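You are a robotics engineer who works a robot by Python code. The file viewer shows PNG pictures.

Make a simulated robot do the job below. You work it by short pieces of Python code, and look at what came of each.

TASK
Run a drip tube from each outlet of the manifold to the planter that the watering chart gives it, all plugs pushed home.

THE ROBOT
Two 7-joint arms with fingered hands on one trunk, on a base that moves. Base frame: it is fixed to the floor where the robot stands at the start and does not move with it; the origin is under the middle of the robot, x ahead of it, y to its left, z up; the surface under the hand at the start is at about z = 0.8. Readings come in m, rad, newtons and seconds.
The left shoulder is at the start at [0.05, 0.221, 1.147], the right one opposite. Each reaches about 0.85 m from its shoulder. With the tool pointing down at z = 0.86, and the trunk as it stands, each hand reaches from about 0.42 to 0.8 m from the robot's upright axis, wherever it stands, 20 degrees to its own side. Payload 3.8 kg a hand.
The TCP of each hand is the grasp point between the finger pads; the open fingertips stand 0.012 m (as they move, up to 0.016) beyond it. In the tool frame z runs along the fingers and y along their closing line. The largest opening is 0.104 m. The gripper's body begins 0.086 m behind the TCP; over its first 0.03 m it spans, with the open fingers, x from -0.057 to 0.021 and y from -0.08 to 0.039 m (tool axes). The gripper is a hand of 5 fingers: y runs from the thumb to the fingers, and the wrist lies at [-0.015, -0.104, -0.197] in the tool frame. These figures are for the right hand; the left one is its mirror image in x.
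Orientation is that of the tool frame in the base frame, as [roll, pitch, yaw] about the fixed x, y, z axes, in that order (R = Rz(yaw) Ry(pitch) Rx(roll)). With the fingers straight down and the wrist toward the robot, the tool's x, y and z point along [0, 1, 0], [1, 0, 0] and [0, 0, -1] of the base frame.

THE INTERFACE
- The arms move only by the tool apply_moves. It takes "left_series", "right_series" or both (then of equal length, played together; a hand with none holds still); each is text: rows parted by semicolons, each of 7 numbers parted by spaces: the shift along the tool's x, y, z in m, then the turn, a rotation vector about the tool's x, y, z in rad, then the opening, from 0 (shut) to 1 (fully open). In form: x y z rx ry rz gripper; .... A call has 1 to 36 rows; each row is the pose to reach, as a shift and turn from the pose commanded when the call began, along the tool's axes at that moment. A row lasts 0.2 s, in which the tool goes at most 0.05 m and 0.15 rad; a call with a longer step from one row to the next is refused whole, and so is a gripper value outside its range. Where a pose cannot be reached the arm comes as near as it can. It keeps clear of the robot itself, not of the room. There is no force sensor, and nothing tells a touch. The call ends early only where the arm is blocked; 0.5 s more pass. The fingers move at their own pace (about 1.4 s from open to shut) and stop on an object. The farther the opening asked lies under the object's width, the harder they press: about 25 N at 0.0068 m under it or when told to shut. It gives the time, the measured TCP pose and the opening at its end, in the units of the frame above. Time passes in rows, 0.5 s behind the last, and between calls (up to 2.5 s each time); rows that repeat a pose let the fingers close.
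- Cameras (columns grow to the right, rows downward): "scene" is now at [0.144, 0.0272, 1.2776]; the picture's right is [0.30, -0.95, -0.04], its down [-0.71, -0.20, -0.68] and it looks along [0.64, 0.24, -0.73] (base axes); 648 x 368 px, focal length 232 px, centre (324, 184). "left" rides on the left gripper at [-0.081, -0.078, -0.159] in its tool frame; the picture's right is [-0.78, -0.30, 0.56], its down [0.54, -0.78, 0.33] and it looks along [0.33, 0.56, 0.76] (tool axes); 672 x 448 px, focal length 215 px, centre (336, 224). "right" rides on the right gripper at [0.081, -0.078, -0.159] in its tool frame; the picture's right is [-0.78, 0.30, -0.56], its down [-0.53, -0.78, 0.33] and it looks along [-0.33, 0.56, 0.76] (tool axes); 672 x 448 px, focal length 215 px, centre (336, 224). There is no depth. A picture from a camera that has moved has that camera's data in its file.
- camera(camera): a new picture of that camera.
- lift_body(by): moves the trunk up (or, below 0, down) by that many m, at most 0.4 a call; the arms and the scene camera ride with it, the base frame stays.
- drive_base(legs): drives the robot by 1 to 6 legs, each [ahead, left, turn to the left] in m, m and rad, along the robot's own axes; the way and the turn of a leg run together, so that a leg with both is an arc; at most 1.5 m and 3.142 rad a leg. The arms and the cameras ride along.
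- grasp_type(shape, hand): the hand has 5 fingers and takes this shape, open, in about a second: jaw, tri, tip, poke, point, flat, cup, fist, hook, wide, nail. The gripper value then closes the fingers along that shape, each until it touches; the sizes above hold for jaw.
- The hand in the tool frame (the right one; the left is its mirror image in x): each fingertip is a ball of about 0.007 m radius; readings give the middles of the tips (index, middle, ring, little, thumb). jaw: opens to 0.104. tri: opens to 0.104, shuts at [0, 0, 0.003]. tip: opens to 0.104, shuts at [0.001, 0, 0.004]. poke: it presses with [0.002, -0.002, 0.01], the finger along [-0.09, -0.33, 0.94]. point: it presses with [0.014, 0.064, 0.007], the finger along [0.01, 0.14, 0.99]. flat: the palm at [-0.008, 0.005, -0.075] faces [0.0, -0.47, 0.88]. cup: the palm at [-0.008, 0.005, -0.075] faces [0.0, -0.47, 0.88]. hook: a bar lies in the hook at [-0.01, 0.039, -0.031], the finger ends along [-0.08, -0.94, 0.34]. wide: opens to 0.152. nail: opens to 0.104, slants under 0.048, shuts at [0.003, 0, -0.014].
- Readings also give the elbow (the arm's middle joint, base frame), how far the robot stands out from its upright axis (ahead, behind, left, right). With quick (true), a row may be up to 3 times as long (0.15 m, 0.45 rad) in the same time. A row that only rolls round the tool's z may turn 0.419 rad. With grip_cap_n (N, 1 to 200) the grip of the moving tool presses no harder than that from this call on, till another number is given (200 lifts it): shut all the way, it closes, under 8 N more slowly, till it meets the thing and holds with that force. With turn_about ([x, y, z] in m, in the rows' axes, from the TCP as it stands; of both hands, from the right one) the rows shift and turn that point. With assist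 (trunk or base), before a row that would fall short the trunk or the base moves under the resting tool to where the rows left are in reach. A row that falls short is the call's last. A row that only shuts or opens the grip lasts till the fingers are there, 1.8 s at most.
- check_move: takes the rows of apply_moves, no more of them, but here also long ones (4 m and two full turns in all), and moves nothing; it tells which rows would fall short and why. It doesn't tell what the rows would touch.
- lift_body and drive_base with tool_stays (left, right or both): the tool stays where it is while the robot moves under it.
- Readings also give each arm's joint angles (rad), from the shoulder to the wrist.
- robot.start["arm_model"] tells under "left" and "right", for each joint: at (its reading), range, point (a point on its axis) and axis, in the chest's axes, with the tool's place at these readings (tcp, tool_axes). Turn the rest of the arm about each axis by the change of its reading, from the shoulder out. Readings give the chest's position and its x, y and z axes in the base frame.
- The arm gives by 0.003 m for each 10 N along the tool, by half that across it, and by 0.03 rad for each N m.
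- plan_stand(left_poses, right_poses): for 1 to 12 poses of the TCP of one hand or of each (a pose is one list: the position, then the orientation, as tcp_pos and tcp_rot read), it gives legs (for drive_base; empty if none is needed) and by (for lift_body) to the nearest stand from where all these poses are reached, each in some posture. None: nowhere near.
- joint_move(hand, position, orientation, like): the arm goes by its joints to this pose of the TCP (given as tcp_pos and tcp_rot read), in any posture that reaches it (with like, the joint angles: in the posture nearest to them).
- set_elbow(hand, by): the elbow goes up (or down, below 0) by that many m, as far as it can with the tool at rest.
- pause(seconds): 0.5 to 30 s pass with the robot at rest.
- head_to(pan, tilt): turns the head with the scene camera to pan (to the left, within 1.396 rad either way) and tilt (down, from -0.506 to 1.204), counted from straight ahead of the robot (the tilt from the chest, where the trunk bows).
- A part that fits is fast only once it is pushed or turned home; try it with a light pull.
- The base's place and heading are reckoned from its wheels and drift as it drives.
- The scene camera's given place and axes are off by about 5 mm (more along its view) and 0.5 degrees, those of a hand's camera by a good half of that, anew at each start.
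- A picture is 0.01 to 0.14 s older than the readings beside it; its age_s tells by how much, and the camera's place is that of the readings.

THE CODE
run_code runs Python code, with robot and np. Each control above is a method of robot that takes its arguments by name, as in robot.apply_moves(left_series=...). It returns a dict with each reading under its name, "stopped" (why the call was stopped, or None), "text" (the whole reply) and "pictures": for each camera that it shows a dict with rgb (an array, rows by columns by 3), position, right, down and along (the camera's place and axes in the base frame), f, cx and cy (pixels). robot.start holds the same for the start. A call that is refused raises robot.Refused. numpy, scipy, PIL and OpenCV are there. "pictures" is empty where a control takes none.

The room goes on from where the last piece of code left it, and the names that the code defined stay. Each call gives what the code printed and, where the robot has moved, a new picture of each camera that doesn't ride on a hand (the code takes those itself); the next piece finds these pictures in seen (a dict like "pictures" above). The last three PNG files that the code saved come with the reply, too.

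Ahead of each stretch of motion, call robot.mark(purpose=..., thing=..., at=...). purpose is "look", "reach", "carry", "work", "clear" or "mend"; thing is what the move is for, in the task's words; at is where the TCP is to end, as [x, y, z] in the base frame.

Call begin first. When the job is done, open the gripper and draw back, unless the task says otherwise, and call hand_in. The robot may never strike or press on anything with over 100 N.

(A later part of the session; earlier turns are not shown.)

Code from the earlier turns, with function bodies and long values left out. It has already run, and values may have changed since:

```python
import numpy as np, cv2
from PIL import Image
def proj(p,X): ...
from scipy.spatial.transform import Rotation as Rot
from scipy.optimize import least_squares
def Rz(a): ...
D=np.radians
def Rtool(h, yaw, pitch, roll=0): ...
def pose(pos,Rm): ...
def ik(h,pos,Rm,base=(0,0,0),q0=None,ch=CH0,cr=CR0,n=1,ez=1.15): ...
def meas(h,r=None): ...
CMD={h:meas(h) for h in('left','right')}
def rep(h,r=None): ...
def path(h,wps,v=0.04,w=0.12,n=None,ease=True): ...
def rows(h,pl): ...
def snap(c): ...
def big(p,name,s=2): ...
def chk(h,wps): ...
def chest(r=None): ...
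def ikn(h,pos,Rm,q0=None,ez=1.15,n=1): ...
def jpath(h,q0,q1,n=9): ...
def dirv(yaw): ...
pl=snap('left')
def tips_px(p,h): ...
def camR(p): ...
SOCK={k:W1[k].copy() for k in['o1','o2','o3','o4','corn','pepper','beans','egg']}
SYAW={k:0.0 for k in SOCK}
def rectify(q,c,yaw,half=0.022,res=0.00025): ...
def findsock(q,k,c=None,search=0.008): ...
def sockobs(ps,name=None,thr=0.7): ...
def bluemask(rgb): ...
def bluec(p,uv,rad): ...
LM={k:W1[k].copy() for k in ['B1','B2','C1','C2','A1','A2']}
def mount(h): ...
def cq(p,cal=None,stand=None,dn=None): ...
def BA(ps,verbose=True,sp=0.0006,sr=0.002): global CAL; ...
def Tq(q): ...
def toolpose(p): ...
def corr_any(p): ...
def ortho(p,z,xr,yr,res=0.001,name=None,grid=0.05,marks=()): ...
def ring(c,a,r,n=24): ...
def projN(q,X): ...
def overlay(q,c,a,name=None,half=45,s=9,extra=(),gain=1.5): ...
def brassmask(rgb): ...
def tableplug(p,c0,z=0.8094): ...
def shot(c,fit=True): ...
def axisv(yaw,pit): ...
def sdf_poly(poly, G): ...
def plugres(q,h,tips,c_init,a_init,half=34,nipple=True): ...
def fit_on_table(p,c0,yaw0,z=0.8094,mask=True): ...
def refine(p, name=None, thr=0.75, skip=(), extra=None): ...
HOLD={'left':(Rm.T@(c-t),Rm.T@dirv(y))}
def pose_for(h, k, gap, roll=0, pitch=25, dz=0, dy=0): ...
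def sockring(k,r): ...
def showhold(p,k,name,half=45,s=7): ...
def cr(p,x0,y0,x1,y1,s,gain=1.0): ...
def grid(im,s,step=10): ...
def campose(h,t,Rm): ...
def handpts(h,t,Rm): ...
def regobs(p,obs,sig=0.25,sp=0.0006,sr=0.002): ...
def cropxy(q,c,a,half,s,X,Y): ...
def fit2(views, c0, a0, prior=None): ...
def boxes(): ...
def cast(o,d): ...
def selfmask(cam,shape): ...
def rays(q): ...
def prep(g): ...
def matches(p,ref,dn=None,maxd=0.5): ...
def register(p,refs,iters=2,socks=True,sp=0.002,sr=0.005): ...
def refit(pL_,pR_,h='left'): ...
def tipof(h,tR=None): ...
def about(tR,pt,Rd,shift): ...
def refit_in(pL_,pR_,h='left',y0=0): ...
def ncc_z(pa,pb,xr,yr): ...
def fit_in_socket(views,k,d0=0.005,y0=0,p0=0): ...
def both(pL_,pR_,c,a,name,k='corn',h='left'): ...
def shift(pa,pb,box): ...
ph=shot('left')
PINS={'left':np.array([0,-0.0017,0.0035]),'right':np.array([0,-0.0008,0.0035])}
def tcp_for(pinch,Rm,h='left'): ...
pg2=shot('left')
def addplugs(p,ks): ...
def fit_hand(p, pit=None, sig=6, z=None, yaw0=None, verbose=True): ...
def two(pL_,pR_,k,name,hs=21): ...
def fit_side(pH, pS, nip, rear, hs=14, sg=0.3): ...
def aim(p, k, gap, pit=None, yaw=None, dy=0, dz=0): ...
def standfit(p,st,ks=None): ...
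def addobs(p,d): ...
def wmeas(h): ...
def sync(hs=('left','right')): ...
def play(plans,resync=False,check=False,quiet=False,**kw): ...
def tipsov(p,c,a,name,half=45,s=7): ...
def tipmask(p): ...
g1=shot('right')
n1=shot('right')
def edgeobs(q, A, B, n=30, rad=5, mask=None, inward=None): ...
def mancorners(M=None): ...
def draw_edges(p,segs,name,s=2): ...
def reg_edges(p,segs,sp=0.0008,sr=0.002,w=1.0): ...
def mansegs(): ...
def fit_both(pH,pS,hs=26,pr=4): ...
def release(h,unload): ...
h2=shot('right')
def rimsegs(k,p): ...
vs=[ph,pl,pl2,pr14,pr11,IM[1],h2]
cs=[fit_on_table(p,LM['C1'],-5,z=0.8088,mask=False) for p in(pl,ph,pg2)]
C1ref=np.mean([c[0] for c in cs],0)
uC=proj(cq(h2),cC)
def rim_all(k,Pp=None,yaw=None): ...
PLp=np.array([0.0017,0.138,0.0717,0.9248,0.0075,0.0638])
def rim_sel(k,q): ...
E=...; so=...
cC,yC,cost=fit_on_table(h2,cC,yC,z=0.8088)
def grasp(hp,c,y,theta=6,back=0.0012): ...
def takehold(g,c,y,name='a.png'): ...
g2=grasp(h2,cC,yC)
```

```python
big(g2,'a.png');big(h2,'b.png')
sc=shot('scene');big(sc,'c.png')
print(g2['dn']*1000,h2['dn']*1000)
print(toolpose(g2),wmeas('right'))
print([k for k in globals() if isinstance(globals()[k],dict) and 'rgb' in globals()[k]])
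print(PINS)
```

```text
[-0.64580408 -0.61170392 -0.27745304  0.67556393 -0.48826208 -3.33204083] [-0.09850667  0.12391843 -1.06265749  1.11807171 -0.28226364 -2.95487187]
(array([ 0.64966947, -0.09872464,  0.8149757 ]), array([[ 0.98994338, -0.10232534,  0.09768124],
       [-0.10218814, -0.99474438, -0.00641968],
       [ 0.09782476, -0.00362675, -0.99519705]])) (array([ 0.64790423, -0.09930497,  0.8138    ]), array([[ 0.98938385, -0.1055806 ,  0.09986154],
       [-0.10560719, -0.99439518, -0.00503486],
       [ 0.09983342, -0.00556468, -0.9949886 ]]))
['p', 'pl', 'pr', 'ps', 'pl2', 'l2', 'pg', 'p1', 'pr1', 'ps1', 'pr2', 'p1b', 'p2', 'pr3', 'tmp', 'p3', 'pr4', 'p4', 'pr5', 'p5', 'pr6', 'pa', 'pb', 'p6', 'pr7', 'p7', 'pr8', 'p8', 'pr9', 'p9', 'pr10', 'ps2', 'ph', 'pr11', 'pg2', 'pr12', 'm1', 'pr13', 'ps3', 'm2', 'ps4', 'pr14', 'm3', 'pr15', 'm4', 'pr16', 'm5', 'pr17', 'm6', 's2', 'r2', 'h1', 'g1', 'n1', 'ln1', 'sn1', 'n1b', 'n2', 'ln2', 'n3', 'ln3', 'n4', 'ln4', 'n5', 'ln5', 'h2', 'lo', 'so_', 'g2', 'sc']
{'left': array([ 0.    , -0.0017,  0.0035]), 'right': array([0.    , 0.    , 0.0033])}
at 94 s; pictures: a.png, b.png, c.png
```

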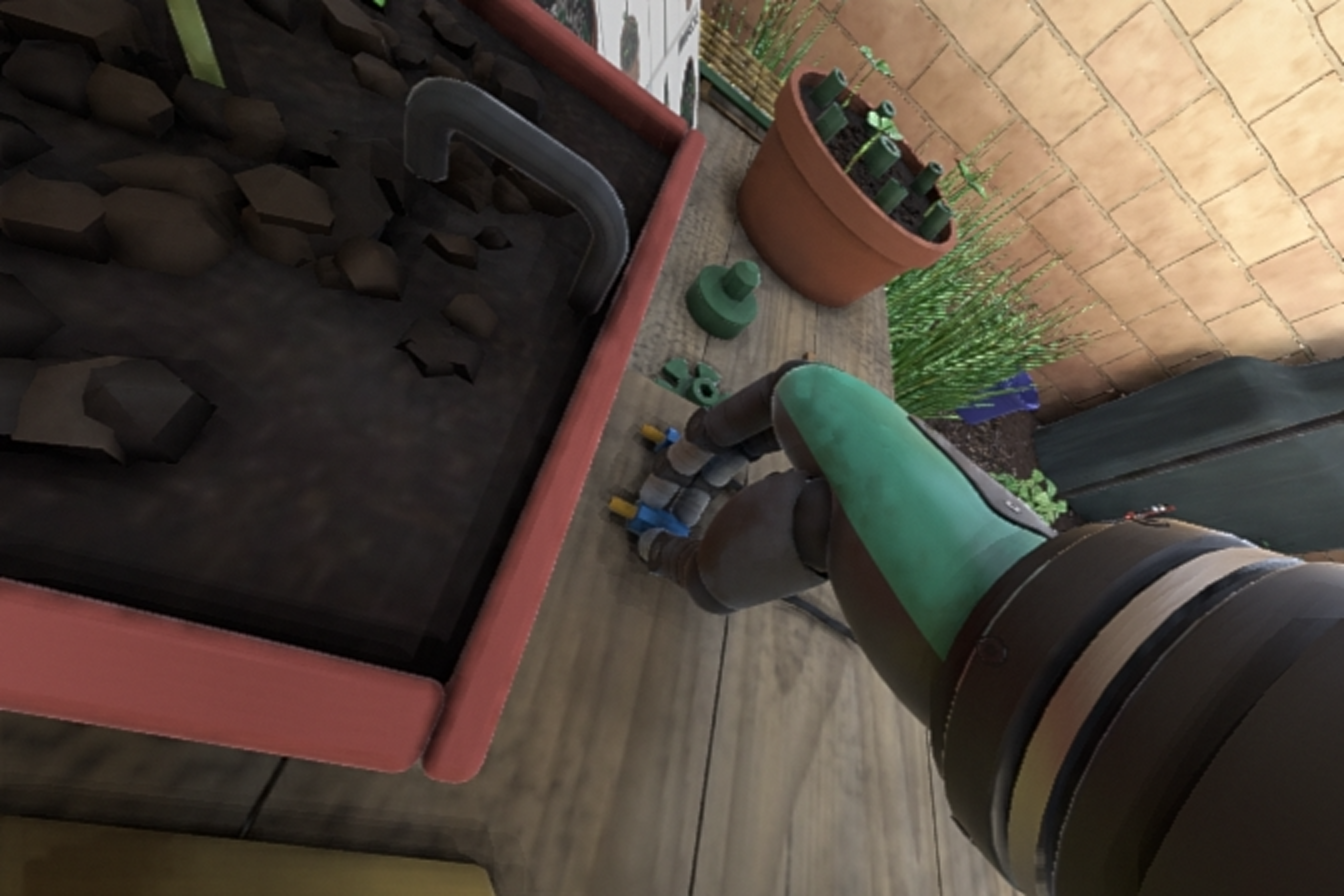

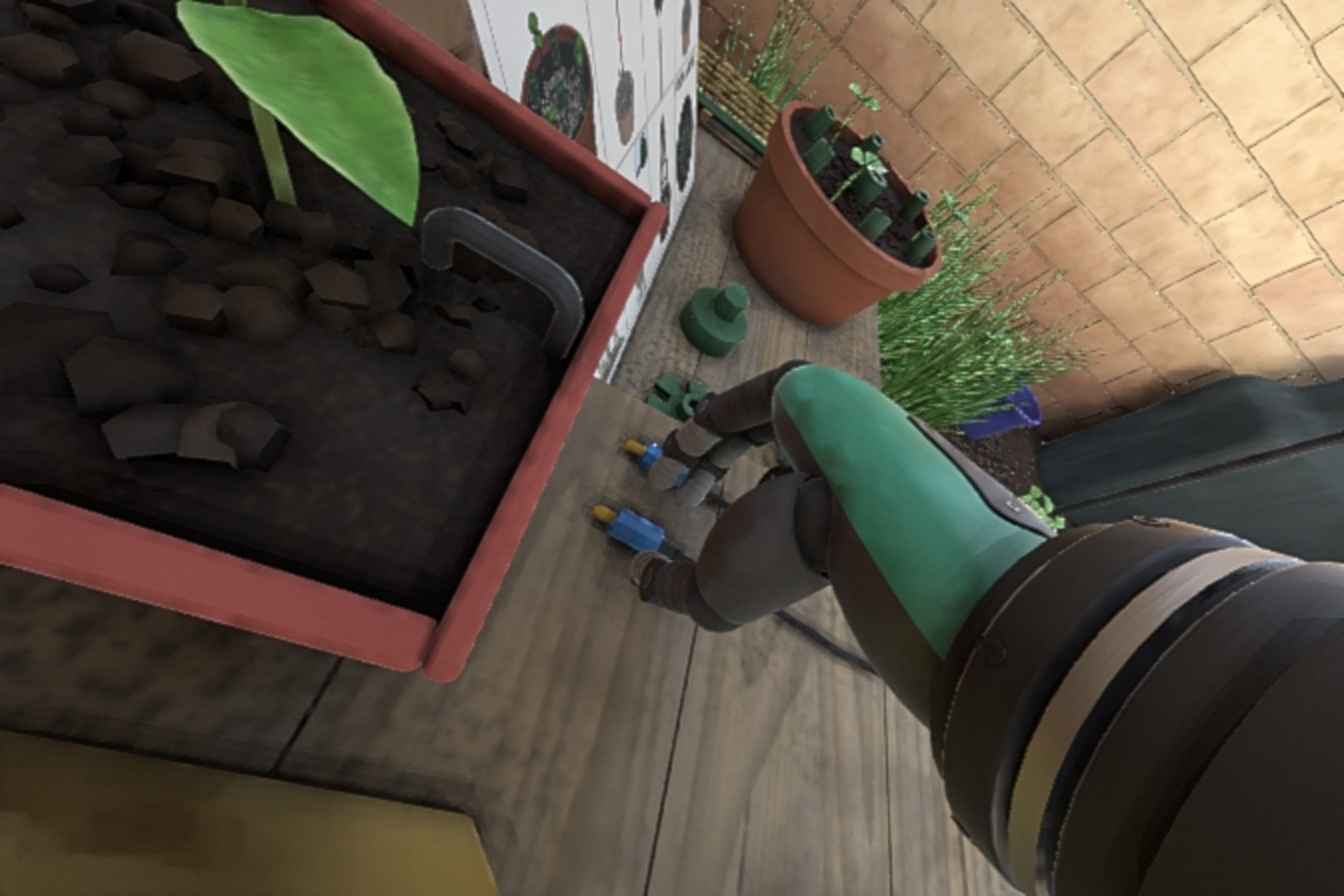

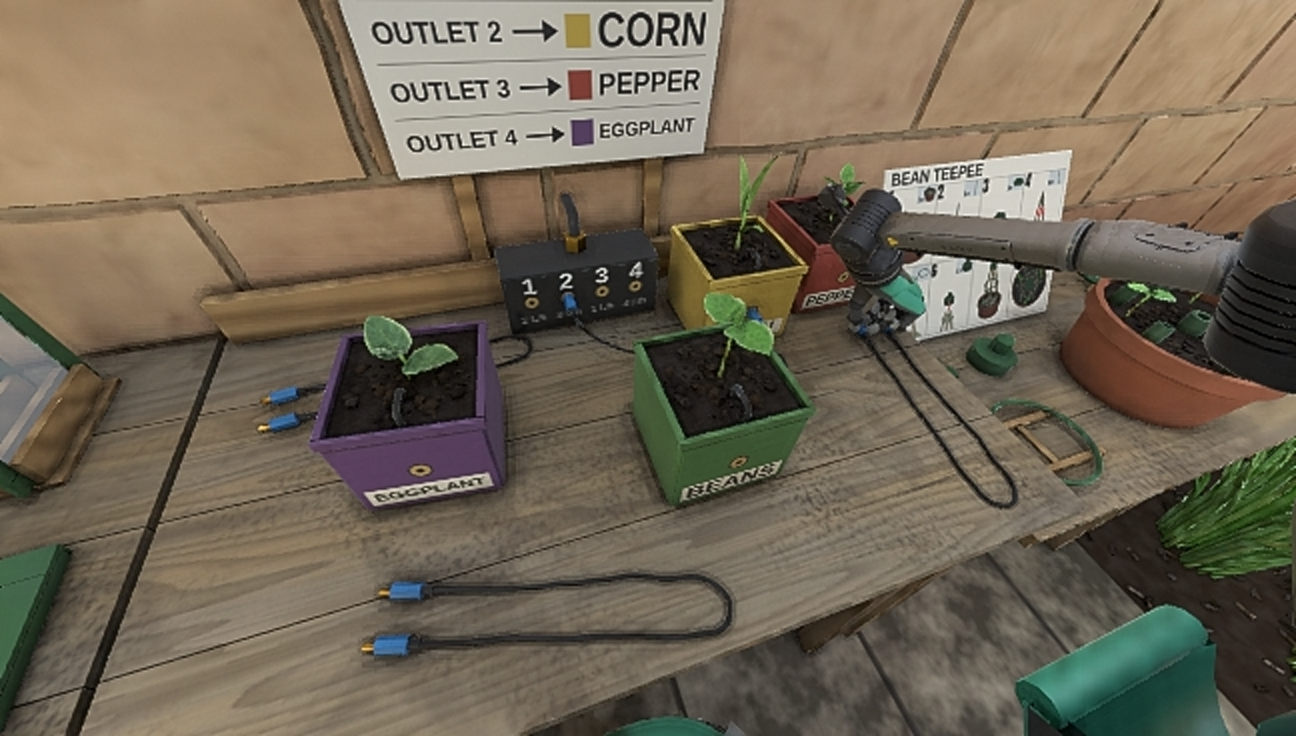

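```python
for nm in ['g1','n1','g2']:
    p=globals()[nm];print(nm,p['st']['right_fingertips'],p['st']['right_finger_gap'],p['st']['right_tcp_pos'] if 'right_tcp_pos' in p['st'] else None)
Image.fromarray(np.hstack([cr(g1,290,220,380,310,7,1.4),cr(g2,290,220,380,310,7,1.4)])).save('a.png')
print(list(g2['st'].keys()))
```

```text
g1 [[0.0089, 0.0122, 0.004], [-0.0091, 0.0135, 0.0024], [-0.0246, -0.007, -0.0549], [-0.0357, -0.0079, -0.0621], [0.0001, -0.0123, 0.0026]] 0.0124 [0.7106, 0.356, 0.8126]
n1 [[0.0077, 0.0118, 0.0045], [-0.0091, 0.012, 0.0036], [-0.0248, -0.0054, -0.0644], [-0.0367, -0.0054, -0.0704], [0.0002, -0.0118, 0.0017]] 0.01 [0.7361, 0.3267, 0.8586]
g2 [[0.0085, 0.0084, 0.0032], [-0.0096, 0.0103, 0.0024], [-0.0246, -0.0068, -0.0596], [-0.0368, -0.0084, -0.0658], [0.0012, -0.0119, 0.002]] 0.0077 [0.6507, -0.0941, 0.8138]
['stopped', 'text', 't', 'left_tcp_pos', 'left_tcp_rot', 'left_finger_gap', 'left_shape', 'left_fingertips', 'left_joint angles', 'left_elbow', 'right_tcp_pos', 'right_tcp_rot', 'right_finger_gap', 'right_shape', 'right_fingertips', 'right_joint angles', 'right_elbow', "right joints allow a turn about the tool's z of", 'trunk travel left (down, up)', 'robot x, y, heading', 'stands out', 'chest position', 'chest axes', 'head pan, tilt', 'pictures']
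at 94 s; pictures: a.png
```

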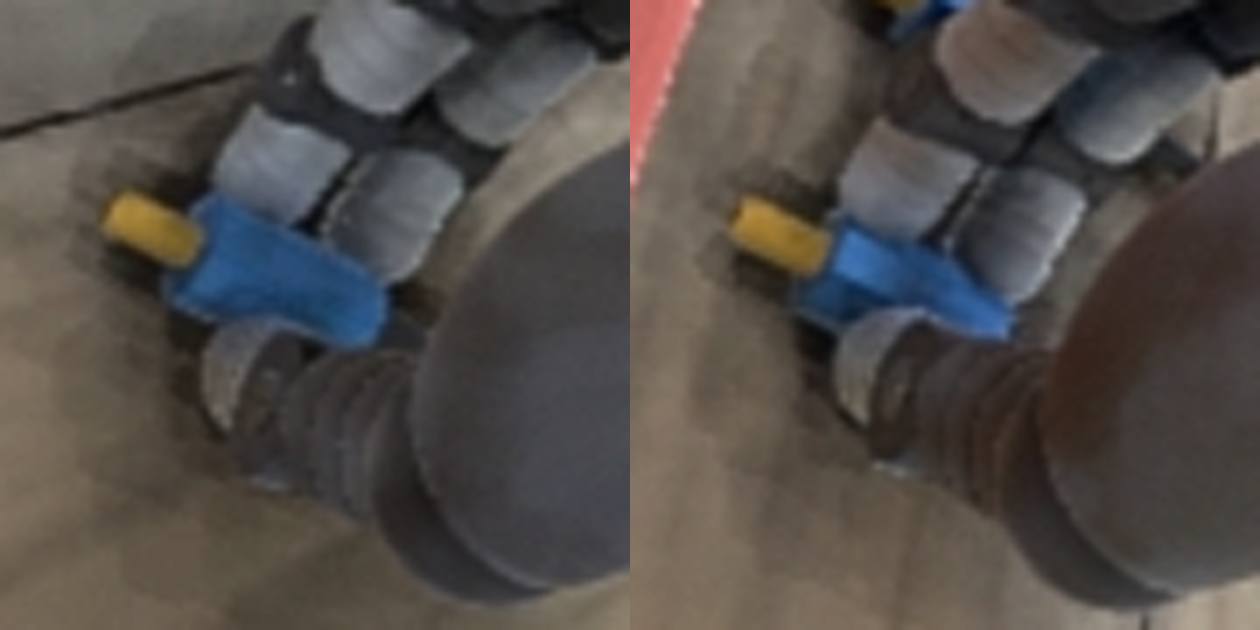

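```python
for nm in ['h1','g1','h2','g2']:
    p=globals()[nm];t,Rm=toolpose(p);tp=np.array(p['st']['right_fingertips']);print(nm,t.round(4),p['st']['right_tcp_pos'],tp[[0,1,4]].tolist(),[(t+Rm@tp[i])[2].round(4) for i in (0,1,4)],(p['dn']*1000).round(1))
S_,c_=rim_all('pepper')
draw_edges(g2,S_,'a.png');draw_edges(h2,S_,'b.png')
print(PLp,rim_sel('pepper',cq(g2)),cq(g2)['position'])
```

```text
h1 [0.7076 0.3515 0.8422] [0.7114, 0.3546, 0.8415] [[0.0088, 0.0211, 0.0027], [-0.0094, 0.0216, 0.0027], [0.0013, -0.0194, 0.0017]] [np.float64(0.8406), np.float64(0.8387), np.float64(0.8405)] [ 0.  -0.2  0.   0.6  0.1 -0.1]
g1 [0.7069 0.3513 0.8128] [0.7106, 0.356, 0.8126] [[0.0089, 0.0122, 0.004], [-0.0091, 0.0135, 0.0024], [0.0001, -0.0123, 0.0026]] [np.float64(0.8097), np.float64(0.8095), np.float64(0.8103)] [ 0.3  0.6 -0.3  0.1  2.3 -0.8]
h2 [ 0.6496 -0.0923  0.8417] [0.6501, -0.089, 0.8403] [[0.0086, 0.0213, 0.0048], [-0.0088, 0.0218, 0.005], [-0.0001, -0.0234, 0.0025]] [np.float64(0.8379), np.float64(0.8358), np.float64(0.8391)] [-0.1  0.1 -1.1  1.1 -0.3 -3. ]
g2 [ 0.6497 -0.0987  0.815 ] [0.6507, -0.0941, 0.8138] [[0.0085, 0.0084, 0.0032], [-0.0096, 0.0103, 0.0024], [0.0012, -0.0119, 0.002]] [np.float64(0.8126), np.float64(0.8116), np.float64(0.8131)] [-0.6 -0.6 -0.3  0.7 -0.5 -3.3]
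[0.00167702 0.13679228 0.07173296 0.92515377 0.0075     0.0638    ] [0, 1, 2, 3] [ 0.72213343 -0.02574755  0.98089424]
at 94 s; pictures: a.png, b.png
```

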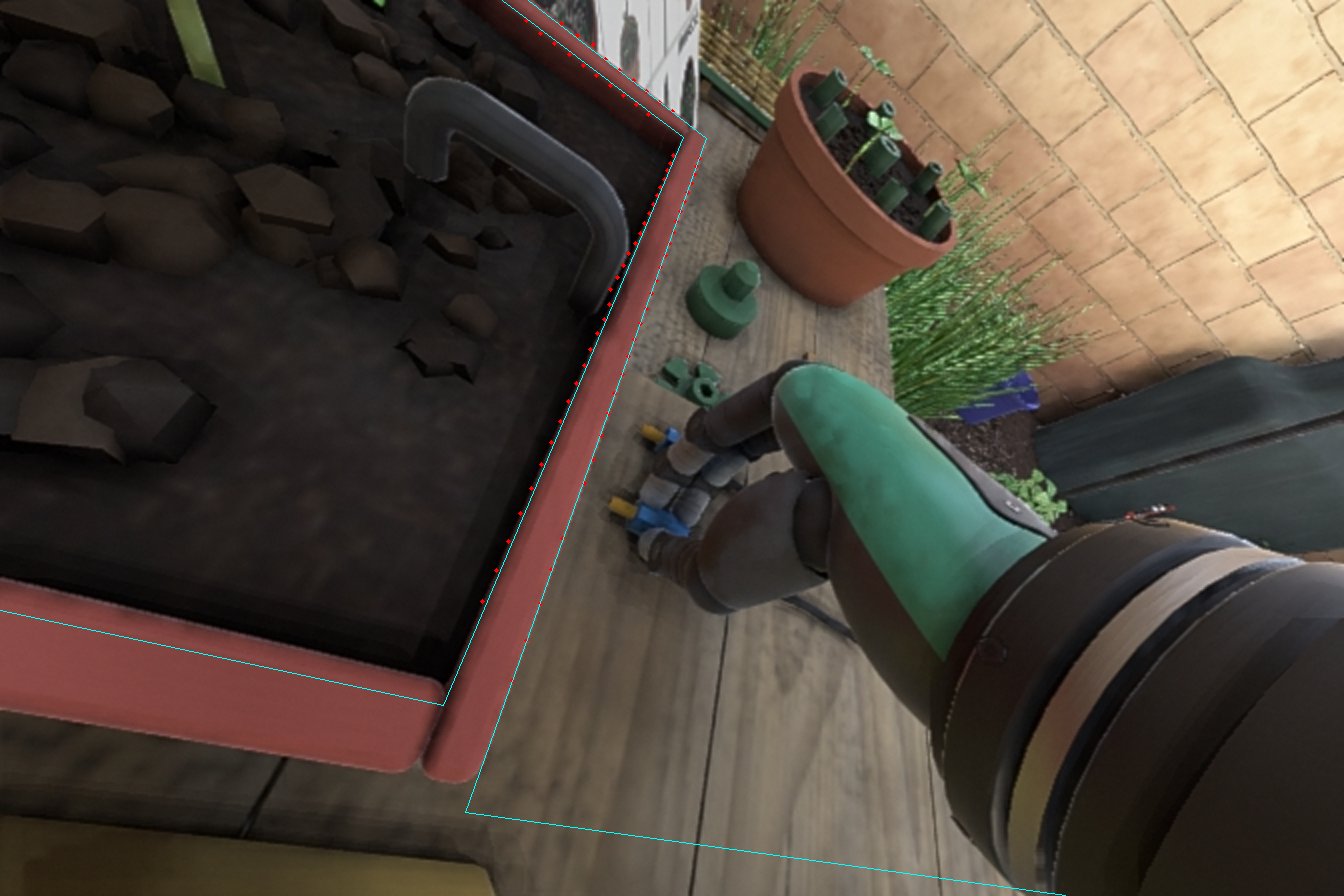

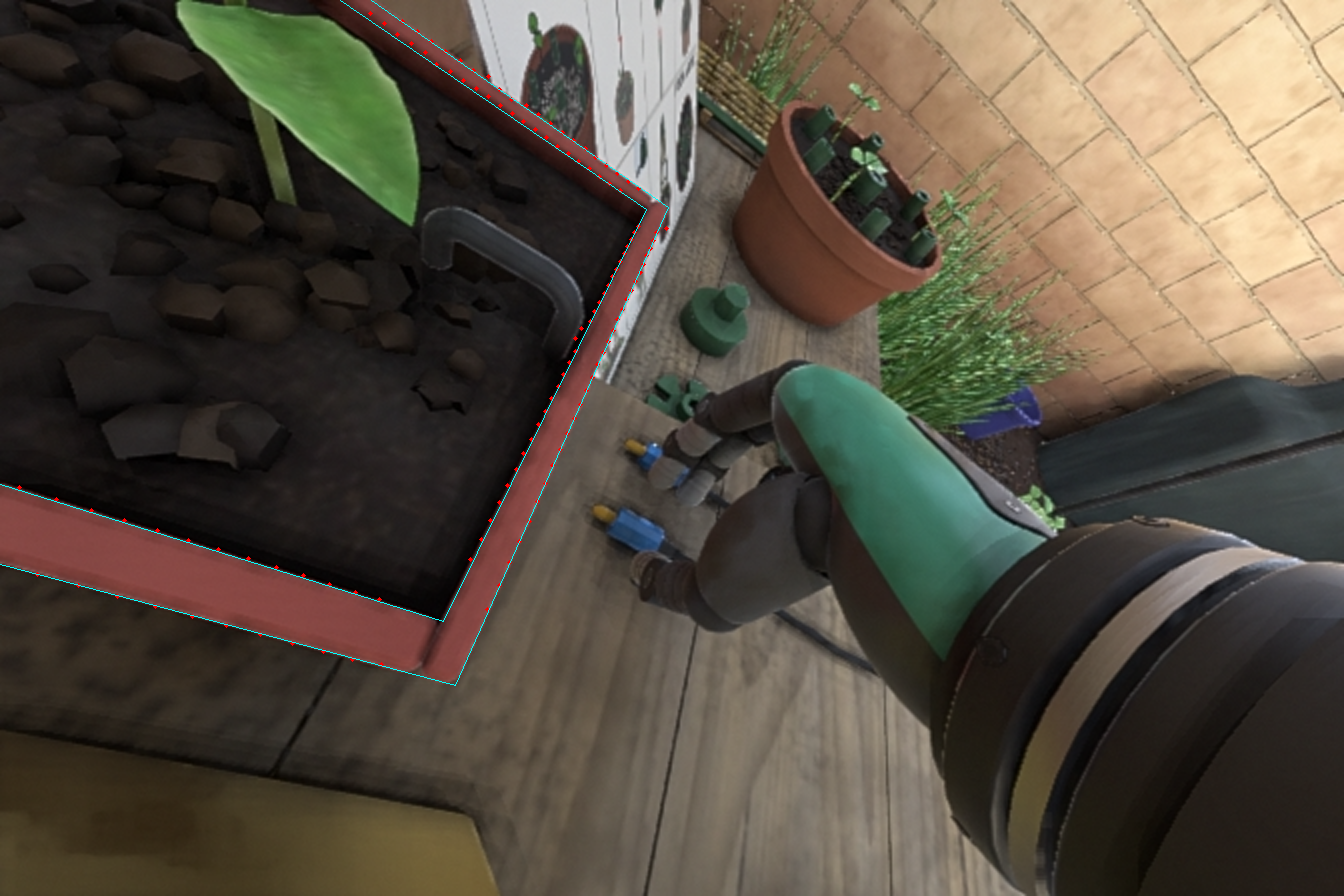

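```python
def reg_edges2(p,segs,sp=0.002,sr=0.004,rads=(20,8,3,3),d0=None):
    p['dn']=np.zeros(6) if d0 is None else d0;mk=selfmask(p['cam'],p['rgb'].shape[:2])
    for rad in rads:
        E=[e for A,B in segs for e in edgeobs(cq(p),A,B,rad=rad,mask=mk,n=60)]
        X=np.array([e[0] for e in E]);Nn=np.array([e[1] for e in E]);U=np.array([e[2] for e in E])
        def f(d):
            q=cq(p,dn=d);return np.concatenate([((projN(q,X)-U)*Nn).sum(1),d/np.array([sp]*3+[sr]*3)])
        so=least_squares(f,p['dn'],x_scale=0.001,loss='soft_l1' if rad>5 else 'cauchy');p['dn']=so.x
        print(rad,'edges',len(E),'med %.2f'%np.median(abs(so.fun[:len(E)])),'dn',(p['dn']*1000).round(1))
g2b=dict(g2);reg_edges2(g2b,S_[:4],rads=(26,8,3,3))
draw_edges(g2b,S_,'a.png')
t,Rm=toolpose(g2b);tp=np.array(g2b['st']['right_fingertips']);print(t,[(t+Rm@tp[i])[2].round(4) for i in (0,1,4)],Rot.from_matrix(Rm).as_euler('xyz',degrees=True),Rot.from_matrix(wmeas('right')[1]).as_euler('xyz',degrees=True))
print(fit_on_table(g2b,np.array([0.649,-0.097,0.8088]),-6.7,z=0.8088))
print(fit_on_table(h2,np.array([0.649,-0.095,0.8088]),-6.7,z=0.8088))
```

```text
26 edges 86 med 0.23 dn [ 4.7  3.  -0.  -0.1  1.4 -5.2]
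8 edges 84 med 0.23 dn [ 4.6  3.2  0.1  0.5  0.4 -4.5]
3 edges 81 med 0.13 dn [ 4.6  3.1  0.   0.2  0.3 -5.8]
3 edges 79 med 0.12 dn [ 4.6  3.   0.   0.3  0.3 -5.9]
[ 0.64331606 -0.09694056  0.81595851] [np.float64(0.8136), np.float64(0.8126), np.float64(0.8141)] [-179.7552989    -5.48908401   -5.80851313] [-179.67956455   -5.72957795   -6.09270318]
(array([ 0.64225447, -0.09579654,  0.8088    ]), np.float64(-6.195275764446155), np.float64(18.17605753546551))
(array([ 0.64990483, -0.09512422,  0.8088    ]), np.float64(-5.992324510573099), np.float64(17.43014461807838))
at 94 s; pictures: a.png
```

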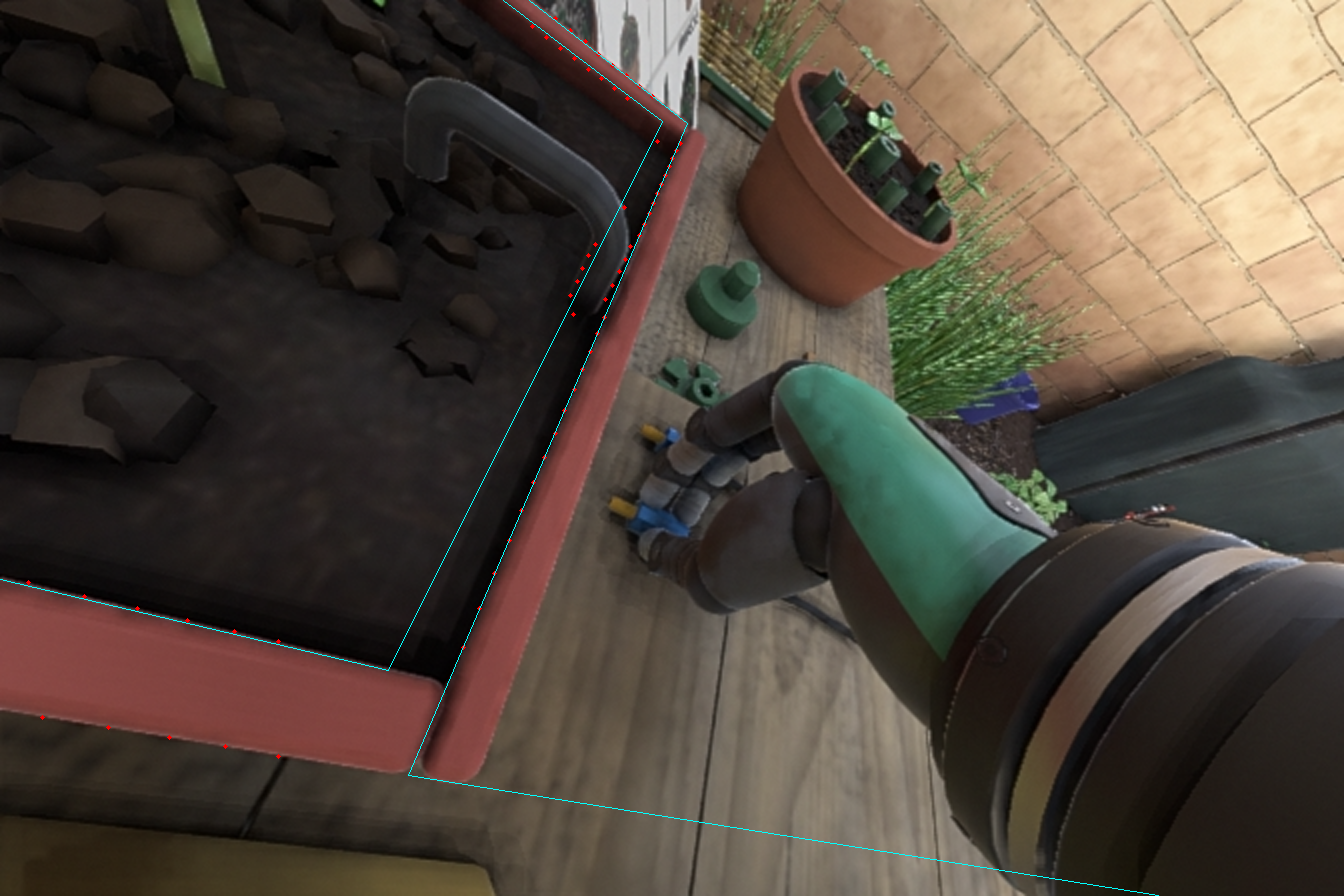

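```python
g2b=dict(g2);d0=g2['dn'].copy();d0[:3]+=g2['_R'].T@np.array([0,0.0022,0.0005]);reg_edges2(g2b,S_[:4],rads=(6,4,3,3),d0=d0)
draw_edges(g2b,S_,'a.png')
t,Rm=toolpose(g2b);tp=np.array(g2b['st']['right_fingertips']);print(t,[(t+Rm@tp[i])[2].round(4) for i in (0,1,4)],Rot.from_matrix(Rm).as_euler('xyz',degrees=True),Rot.from_matrix(wmeas('right')[1]).as_euler('xyz',degrees=True))
print(fit_on_table(g2b,np.array([0.649,-0.097,0.8088]),-6.7,z=0.8088))
print(CMD['right'])
```

```text
6 edges 88 med 0.14 dn [-0.8  0.6 -2.   0.4  0.4 -4.4]
4 edges 90 med 0.15 dn [-0.8  0.5 -2.   0.1  0.8 -5.2]
3 edges 90 med 0.14 dn [-0.8  0.5 -2.   0.1  0.8 -5.1]
3 edges 90 med 0.14 dn [-0.8  0.5 -2.   0.1  0.8 -5.1]
[ 0.6496093  -0.09682118  0.81595225] [np.float64(0.8135), np.float64(0.8126), np.float64(0.8141)] [-179.77300471   -5.49076665   -5.86073437] [-179.67956455   -5.72957795   -6.09270318]
(array([ 0.64853365, -0.09583618,  0.8088    ]), np.float64(-5.774506597004738), np.float64(18.18294221313682))
(array([ 0.64966947, -0.09872464,  0.8149757 ]), array([[ 0.98994338, -0.10232534,  0.09768124],
       [-0.10218814, -0.99474438, -0.00641968],
       [ 0.09782476, -0.00362675, -0.99519705]]))
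at 94 s; pictures: a.png
```

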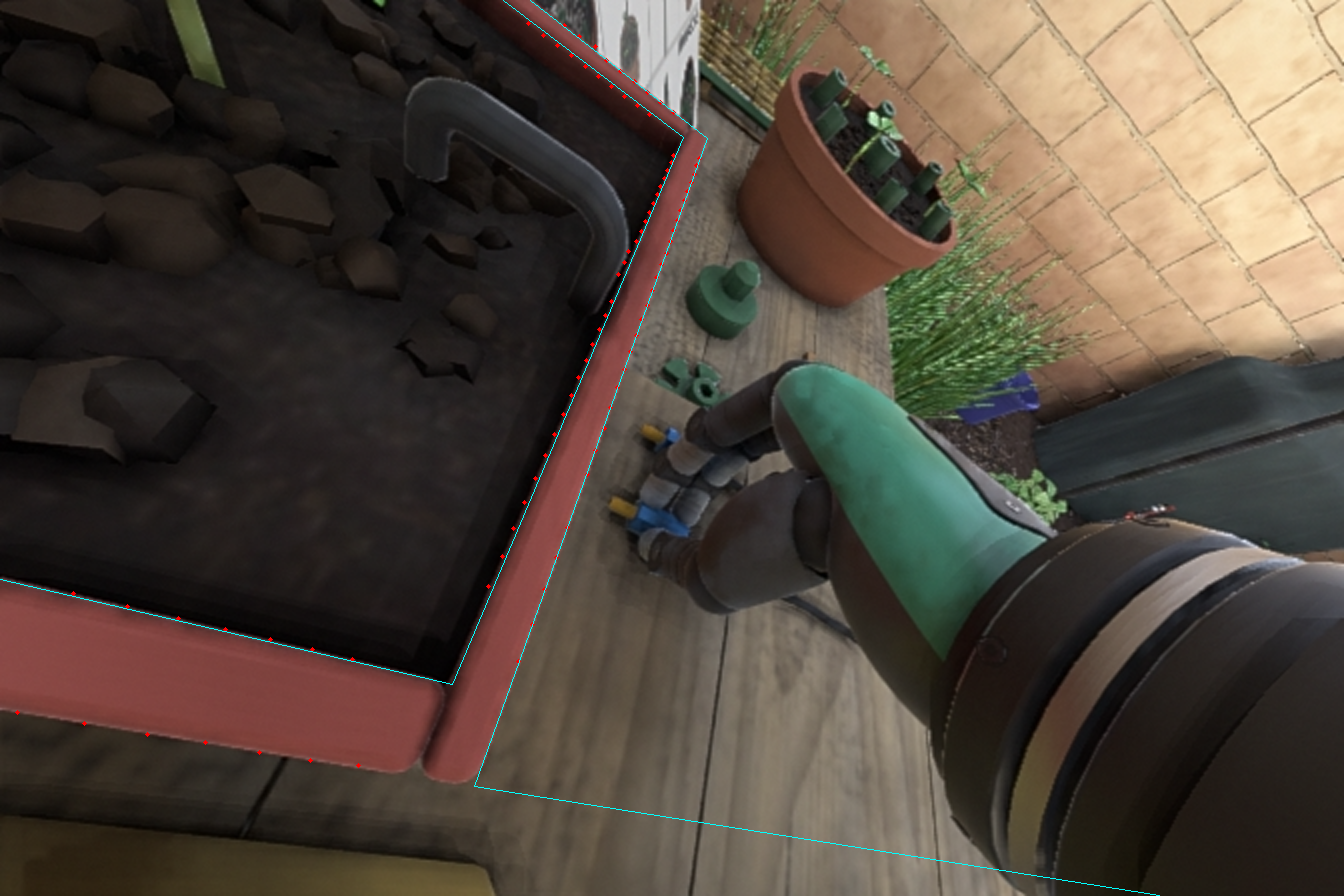

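```python
g2=g2b;CMD['right']=toolpose(g2)
robot.mark(purpose='mend',thing='plug of the pepper tube',at=[0.651,-0.093,0.811])
t,Rm=CMD['right']
play({'right':[(t,Rm,0.23)]})
h3=shot('right');reg_edges2(h3,S_[:4],rads=(8,4,3,3),d0=g2['dn'].copy())
draw_edges(h3,S_,'b.png')
c,y,cost=fit_on_table(h3,np.array([0.6485,-0.0958,0.8088]),-6,z=0.8088)
t,Rm=toolpose(h3);tp=np.array(h3['st']['right_fingertips']);print('tcp',t.round(4),'plug',c.round(4),y,cost,'in tool',(Rm.T@(c-t)).round(4),[(t+Rm@tp[i]).round(4) for i in (0,1,4)])
tipsov(h3,c,dirv(y),'a.png');
```

```text
right 1 rows; err mm [-1.5 -3.7 -2.7] deg [ 0.07 -0.25 -0.22]
right t 95.1 stopped None pos [ 0.6509 -0.0953  0.8133] gap 0.0245 elbow [0.3262, -0.0222, 1.1356] q [1.74, 1.096, -2.016, 1.335, -2.103, 1.365, -1.007]
   tips [[0.0092, 0.0185, 0.004], [-0.0086, 0.0194, 0.0042], [-0.0245, -0.0076, -0.0561], [-0.0363, -0.0081, -0.0622], [0.0006, -0.0201, 0.0033]] chest [0.1246, 0.4414, 1.149] base [0.1126, 0.4406, 0.006]
8 edges 87 med 0.14 dn [-0.5  0.3 -2.2  0.9  0.2 -5.2]
4 edges 87 med 0.15 dn [-0.5  0.2 -2.3  0.5  0.6 -5.6]
3 edges 87 med 0.16 dn [-0.5  0.2 -2.3  0.5  0.5 -5.5]
3 edges 87 med 0.15 dn [-0.5  0.2 -2.3  0.5  0.5 -5.5]
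tcp [ 0.6498 -0.0974  0.815 ] plug [ 0.6487 -0.0969  0.8088] -4.609025162486482 24.724786705766924 in tool [-0.0018 -0.0004  0.0061] [array([ 0.6574, -0.1168,  0.8119]), array([ 0.6397, -0.1159,  0.81  ]), array([ 0.6528, -0.0775,  0.8119])]
crop origin [278 214]
at 95 s; pictures: scene, b.png, a.png
```

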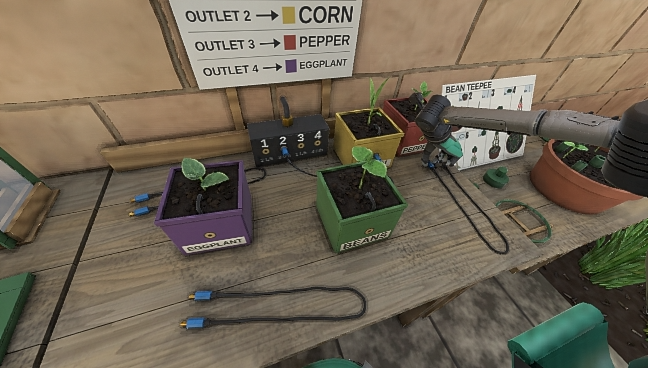

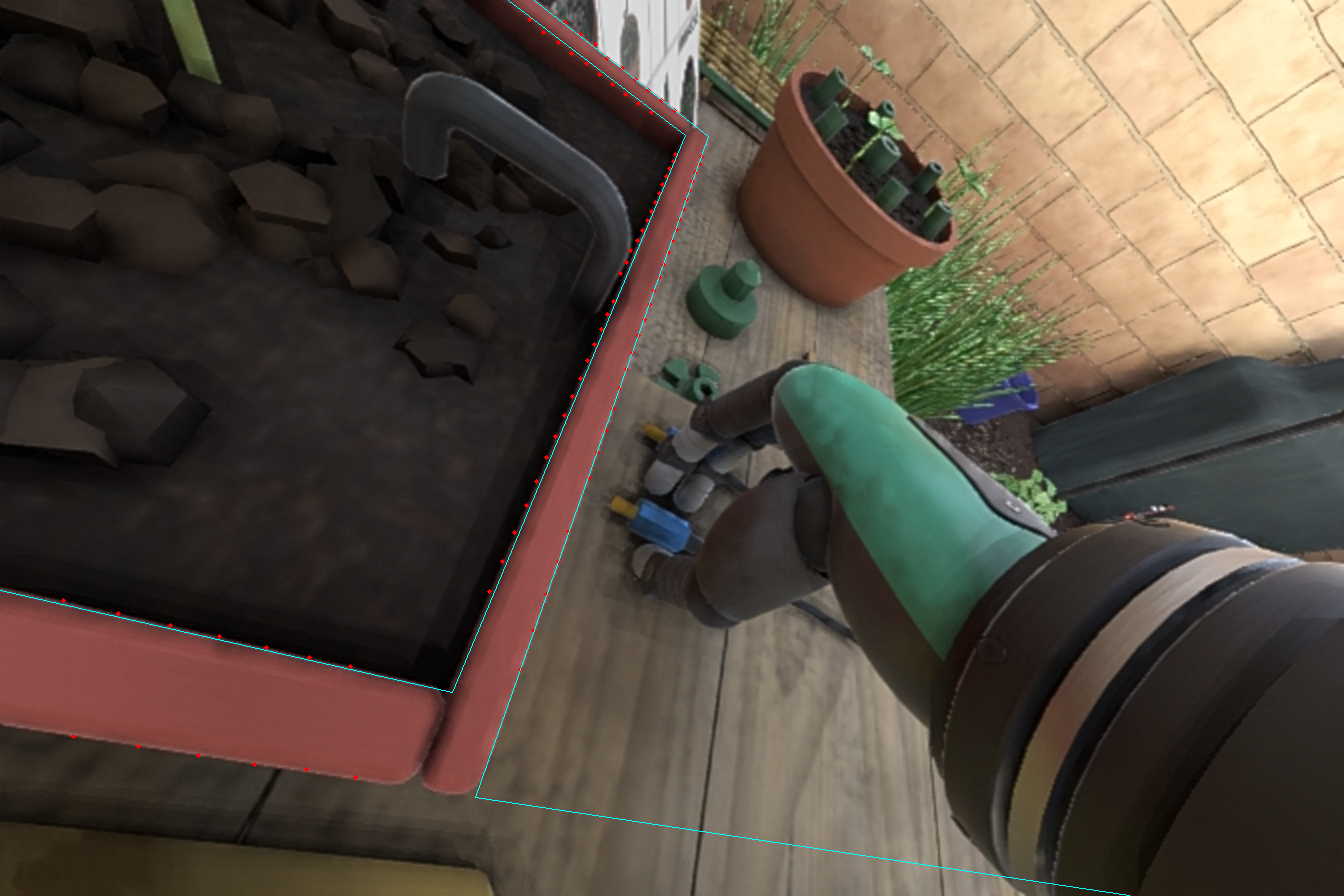

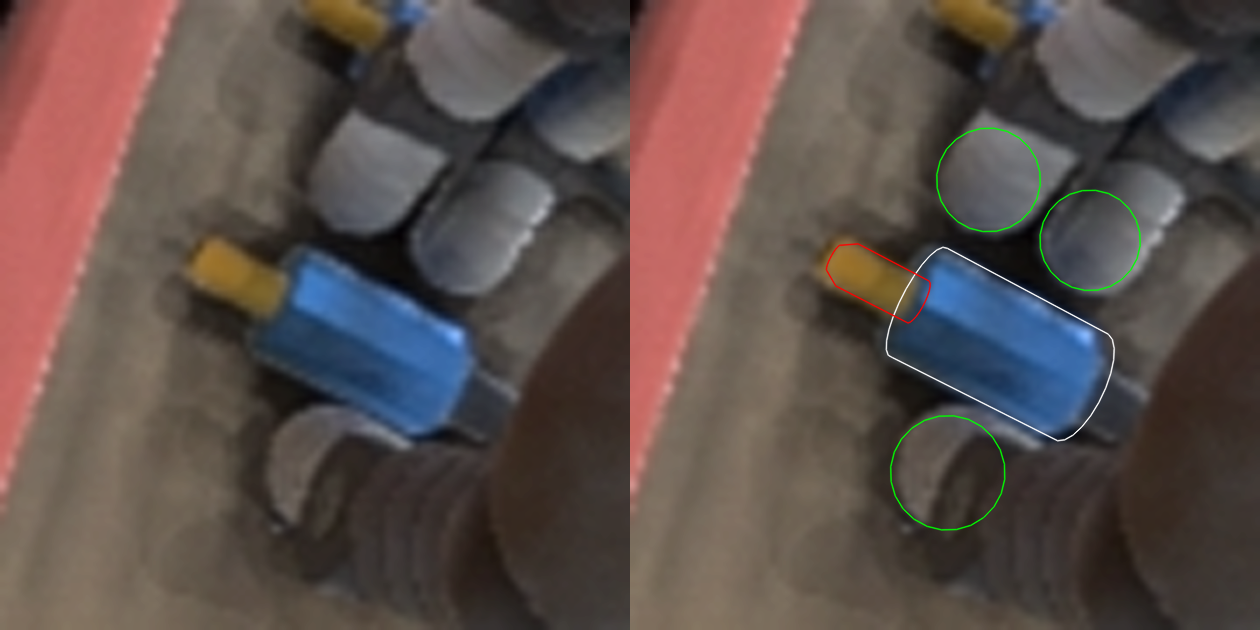

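```python
CMD['right']=toolpose(h3);t,Rm=CMD['right']
t2=t+[-0.0006,0.0008,-0.0026]
play({'right':[(t2,Rm,0.23),(t2,Rm,0.0)]})
g3=shot('right');reg_edges2(g3,S_[:4],rads=(8,4,3,3),d0=h3['dn'].copy())
takehold(g3,c,y)
```

```text
right 2 rows; err mm [-1.  -2.5 -0.5] deg [-0.04 -0.11 -0.13]
right t 96.4 stopped None pos [ 0.651  -0.0939  0.8119] gap 0.0101 elbow [0.3262, -0.0249, 1.1342] q [1.737, 1.094, -2.016, 1.337, -2.105, 1.363, -1.0]
   tips [[0.0094, 0.0086, 0.0037], [-0.0087, 0.0107, 0.0025], [-0.0248, -0.007, -0.0571], [-0.0359, -0.0081, -0.0643], [0.0004, -0.0123, 0.0028]] chest [0.1246, 0.4415, 1.149] base [0.1126, 0.4406, 0.006]
8 edges 73 med 0.15 dn [ 0.1 -0.1 -0.1  0.7 -0.2 -3.4]
4 edges 74 med 0.13 dn [ 0.1  0.  -0.3  0.5 -0.  -4.1]
3 edges 83 med 0.12 dn [ 0.1  0.1 -0.4  0.8 -0.1 -3.8]
3 edges 84 med 0.14 dn [ 0.   0.1 -0.5  0.4  0.  -3.8]
[ 0.6488 -0.0999  0.8088] 7.8 24.8 [array([-0.0009,  0.0036,  0.0042]), array([ 0.9668, -0.2372,  0.0953])]
tips z [np.float64(0.8103), np.float64(0.8097), np.float64(0.8103)]
crop origin [279 211]
at 96 s; pictures: scene, a.png
```

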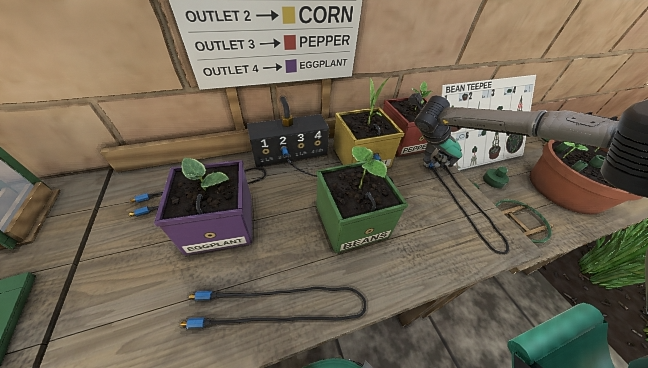

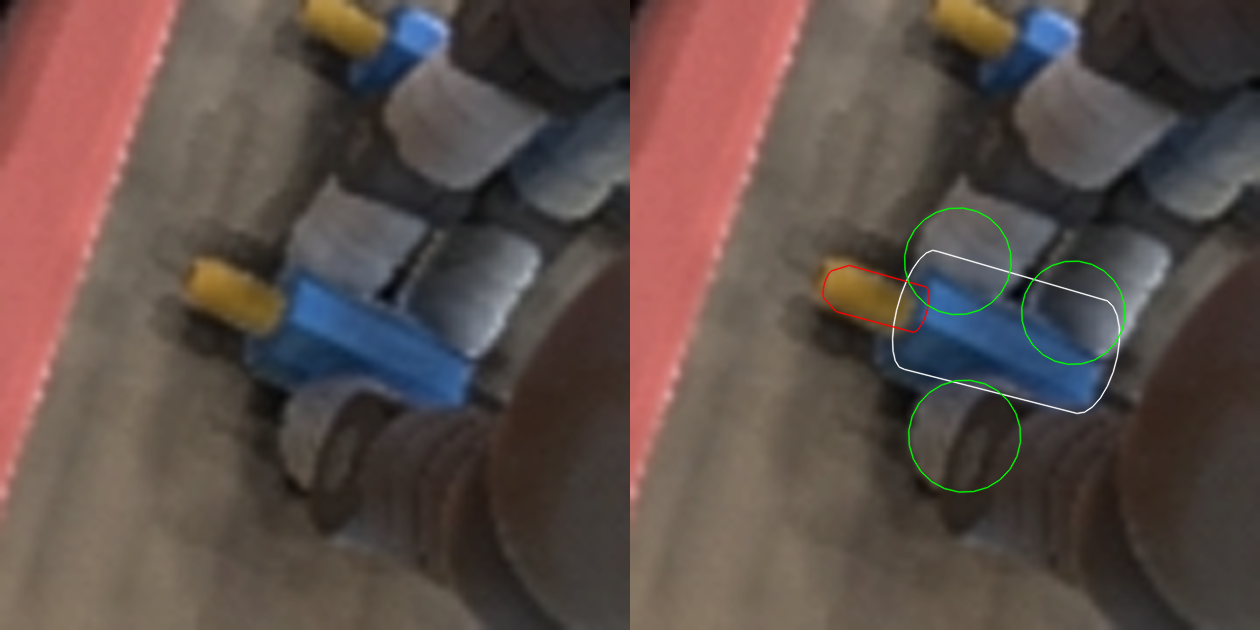

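```python
Image.fromarray(np.vstack([np.hstack([cr(a,295,228,365,298,9,1.5) for a in (g1,n1)]),np.hstack([cr(a,295,228,365,298,9,1.5) for a in (g2,g3)])])).save('a.png')
for nm in ['n1','n2','n3','n4','n5']:
    p=globals()[nm];print(nm,np.array(p['st']['right_fingertips'])[[0,1,4]].tolist(),p['st']['right_finger_gap'])
```

```text
n1 [[0.0077, 0.0118, 0.0045], [-0.0091, 0.012, 0.0036], [0.0002, -0.0118, 0.0017]] 0.01
n2 [[0.0077, 0.0118, 0.0045], [-0.0091, 0.012, 0.0036], [-0.001, -0.0109, 0.0021]] 0.01
n3 [[0.0077, 0.0118, 0.0045], [-0.0091, 0.012, 0.0036], [-0.001, -0.0109, 0.0021]] 0.01
n4 [[0.0071, 0.011, 0.0036], [-0.0098, 0.0127, 0.0035], [-0.0023, -0.0112, 0.0021]] 0.01
n5 [[0.0081, 0.012, 0.0038], [-0.0095, 0.0116, 0.0032], [-0.0018, -0.0112, 0.0012]] 0.0099
at 96 s; pictures: a.png
```

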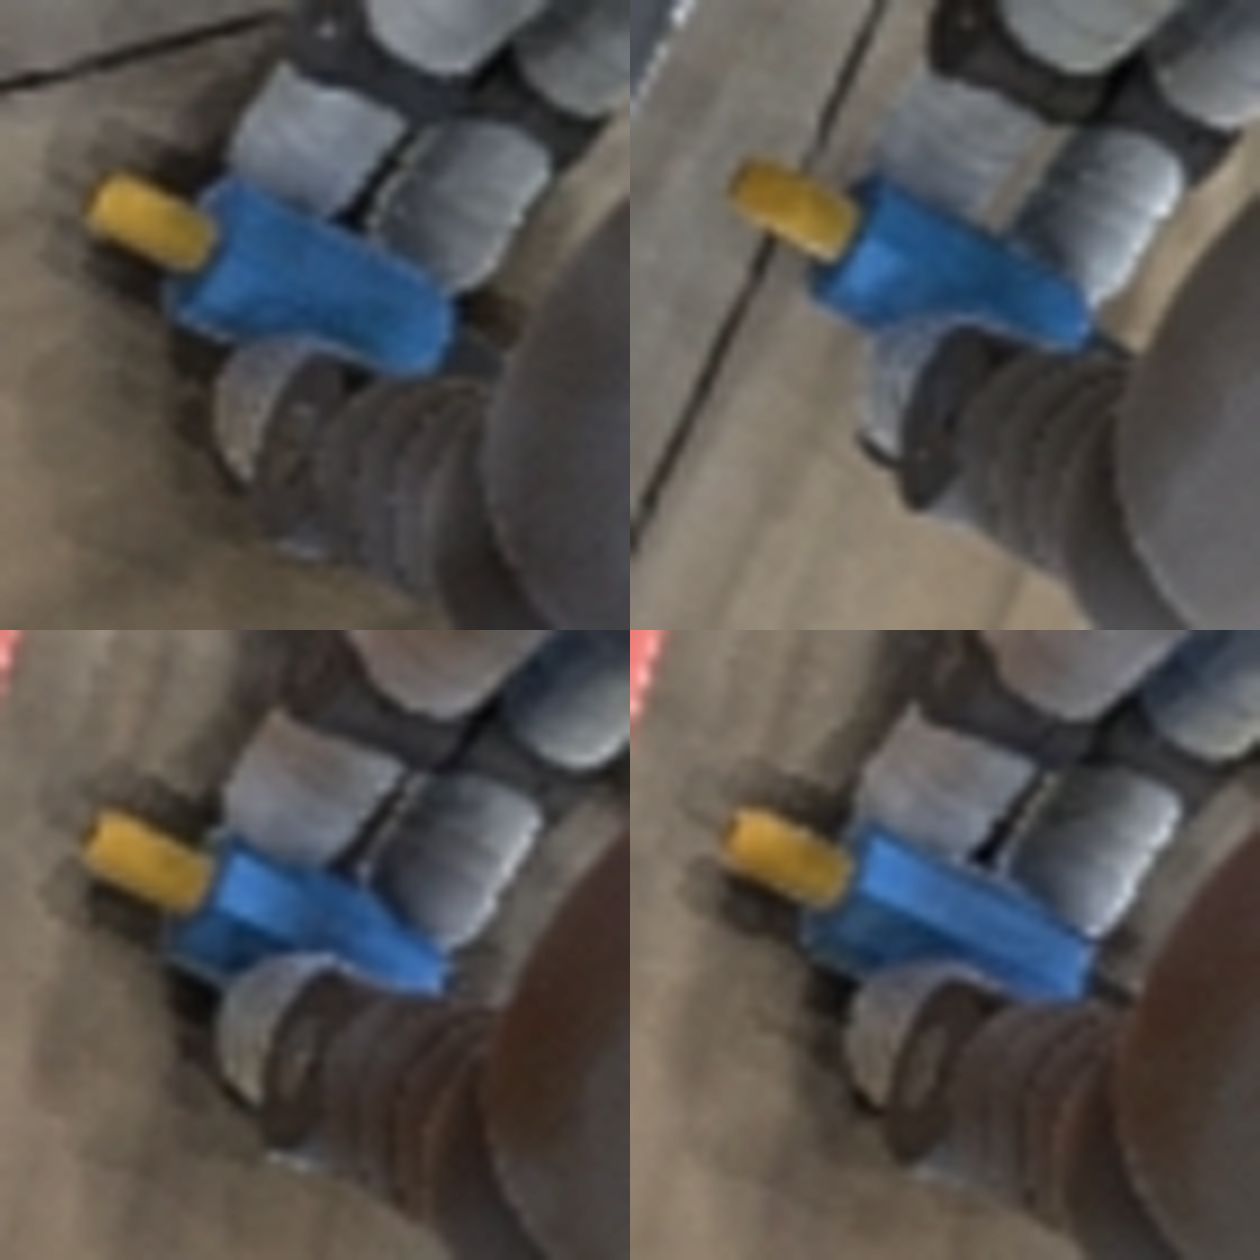

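```python
def tipmask(p,fingers=False):
    h=p['cam'];t,Rm=toolpose(p);tp=np.array(p['st'][h+'_fingertips']);s=1 if h=='right' else -1
    th=tp[4];L_=[(tp[0],0.0085 if fingers else 0.0001),(th,0.0095)]+[(th+k*np.array([-0.001*s,-0.005,-0.008]),0.0115) for k in(1,2,3)]
    if tp[1][2]>-0.01:L_.append((tp[1],0.0085 if fingers else 0.0001))
    return [(t+Rm@x,r) for x,r in L_]
takehold(g3,np.array([0.6487,-0.0969,0.8088]),-5,'b.png')
SOCK['pepper'][2]=0.8636
tt,RR=pose_for('right','pepper',0.02,roll=20,pitch=6);t,Rm=CMD['right']
pR=path('right',[(t+[0,0,0.018],Rm),(tt,RR)],v=0.022,w=0.09)
print(len(pR),tt,robot.check_move(right_series=rows('right',pR))['text'][:300])
```

```text
[ 0.649  -0.0955  0.8088] -4.2 33.8 [array([-0.0011, -0.0007,  0.0042]), array([ 0.9948, -0.0292,  0.0977])]
tips z [np.float64(0.8103), np.float64(0.8097), np.float64(0.8103)]
crop origin [278 213]
7 [ 0.66559659 -0.08842619  0.867344  ] every row is in reach
right fingertips at the last pose, as now bent (base frame): [[0.675, -0.094, 0.859], [0.657, -0.094, 0.858], [0.636, -0.097, 0.919], [0.624, -0.097, 0.925], [0.667, -0.073, 0.866]]
at 96 s; pictures: scene, b.png
```

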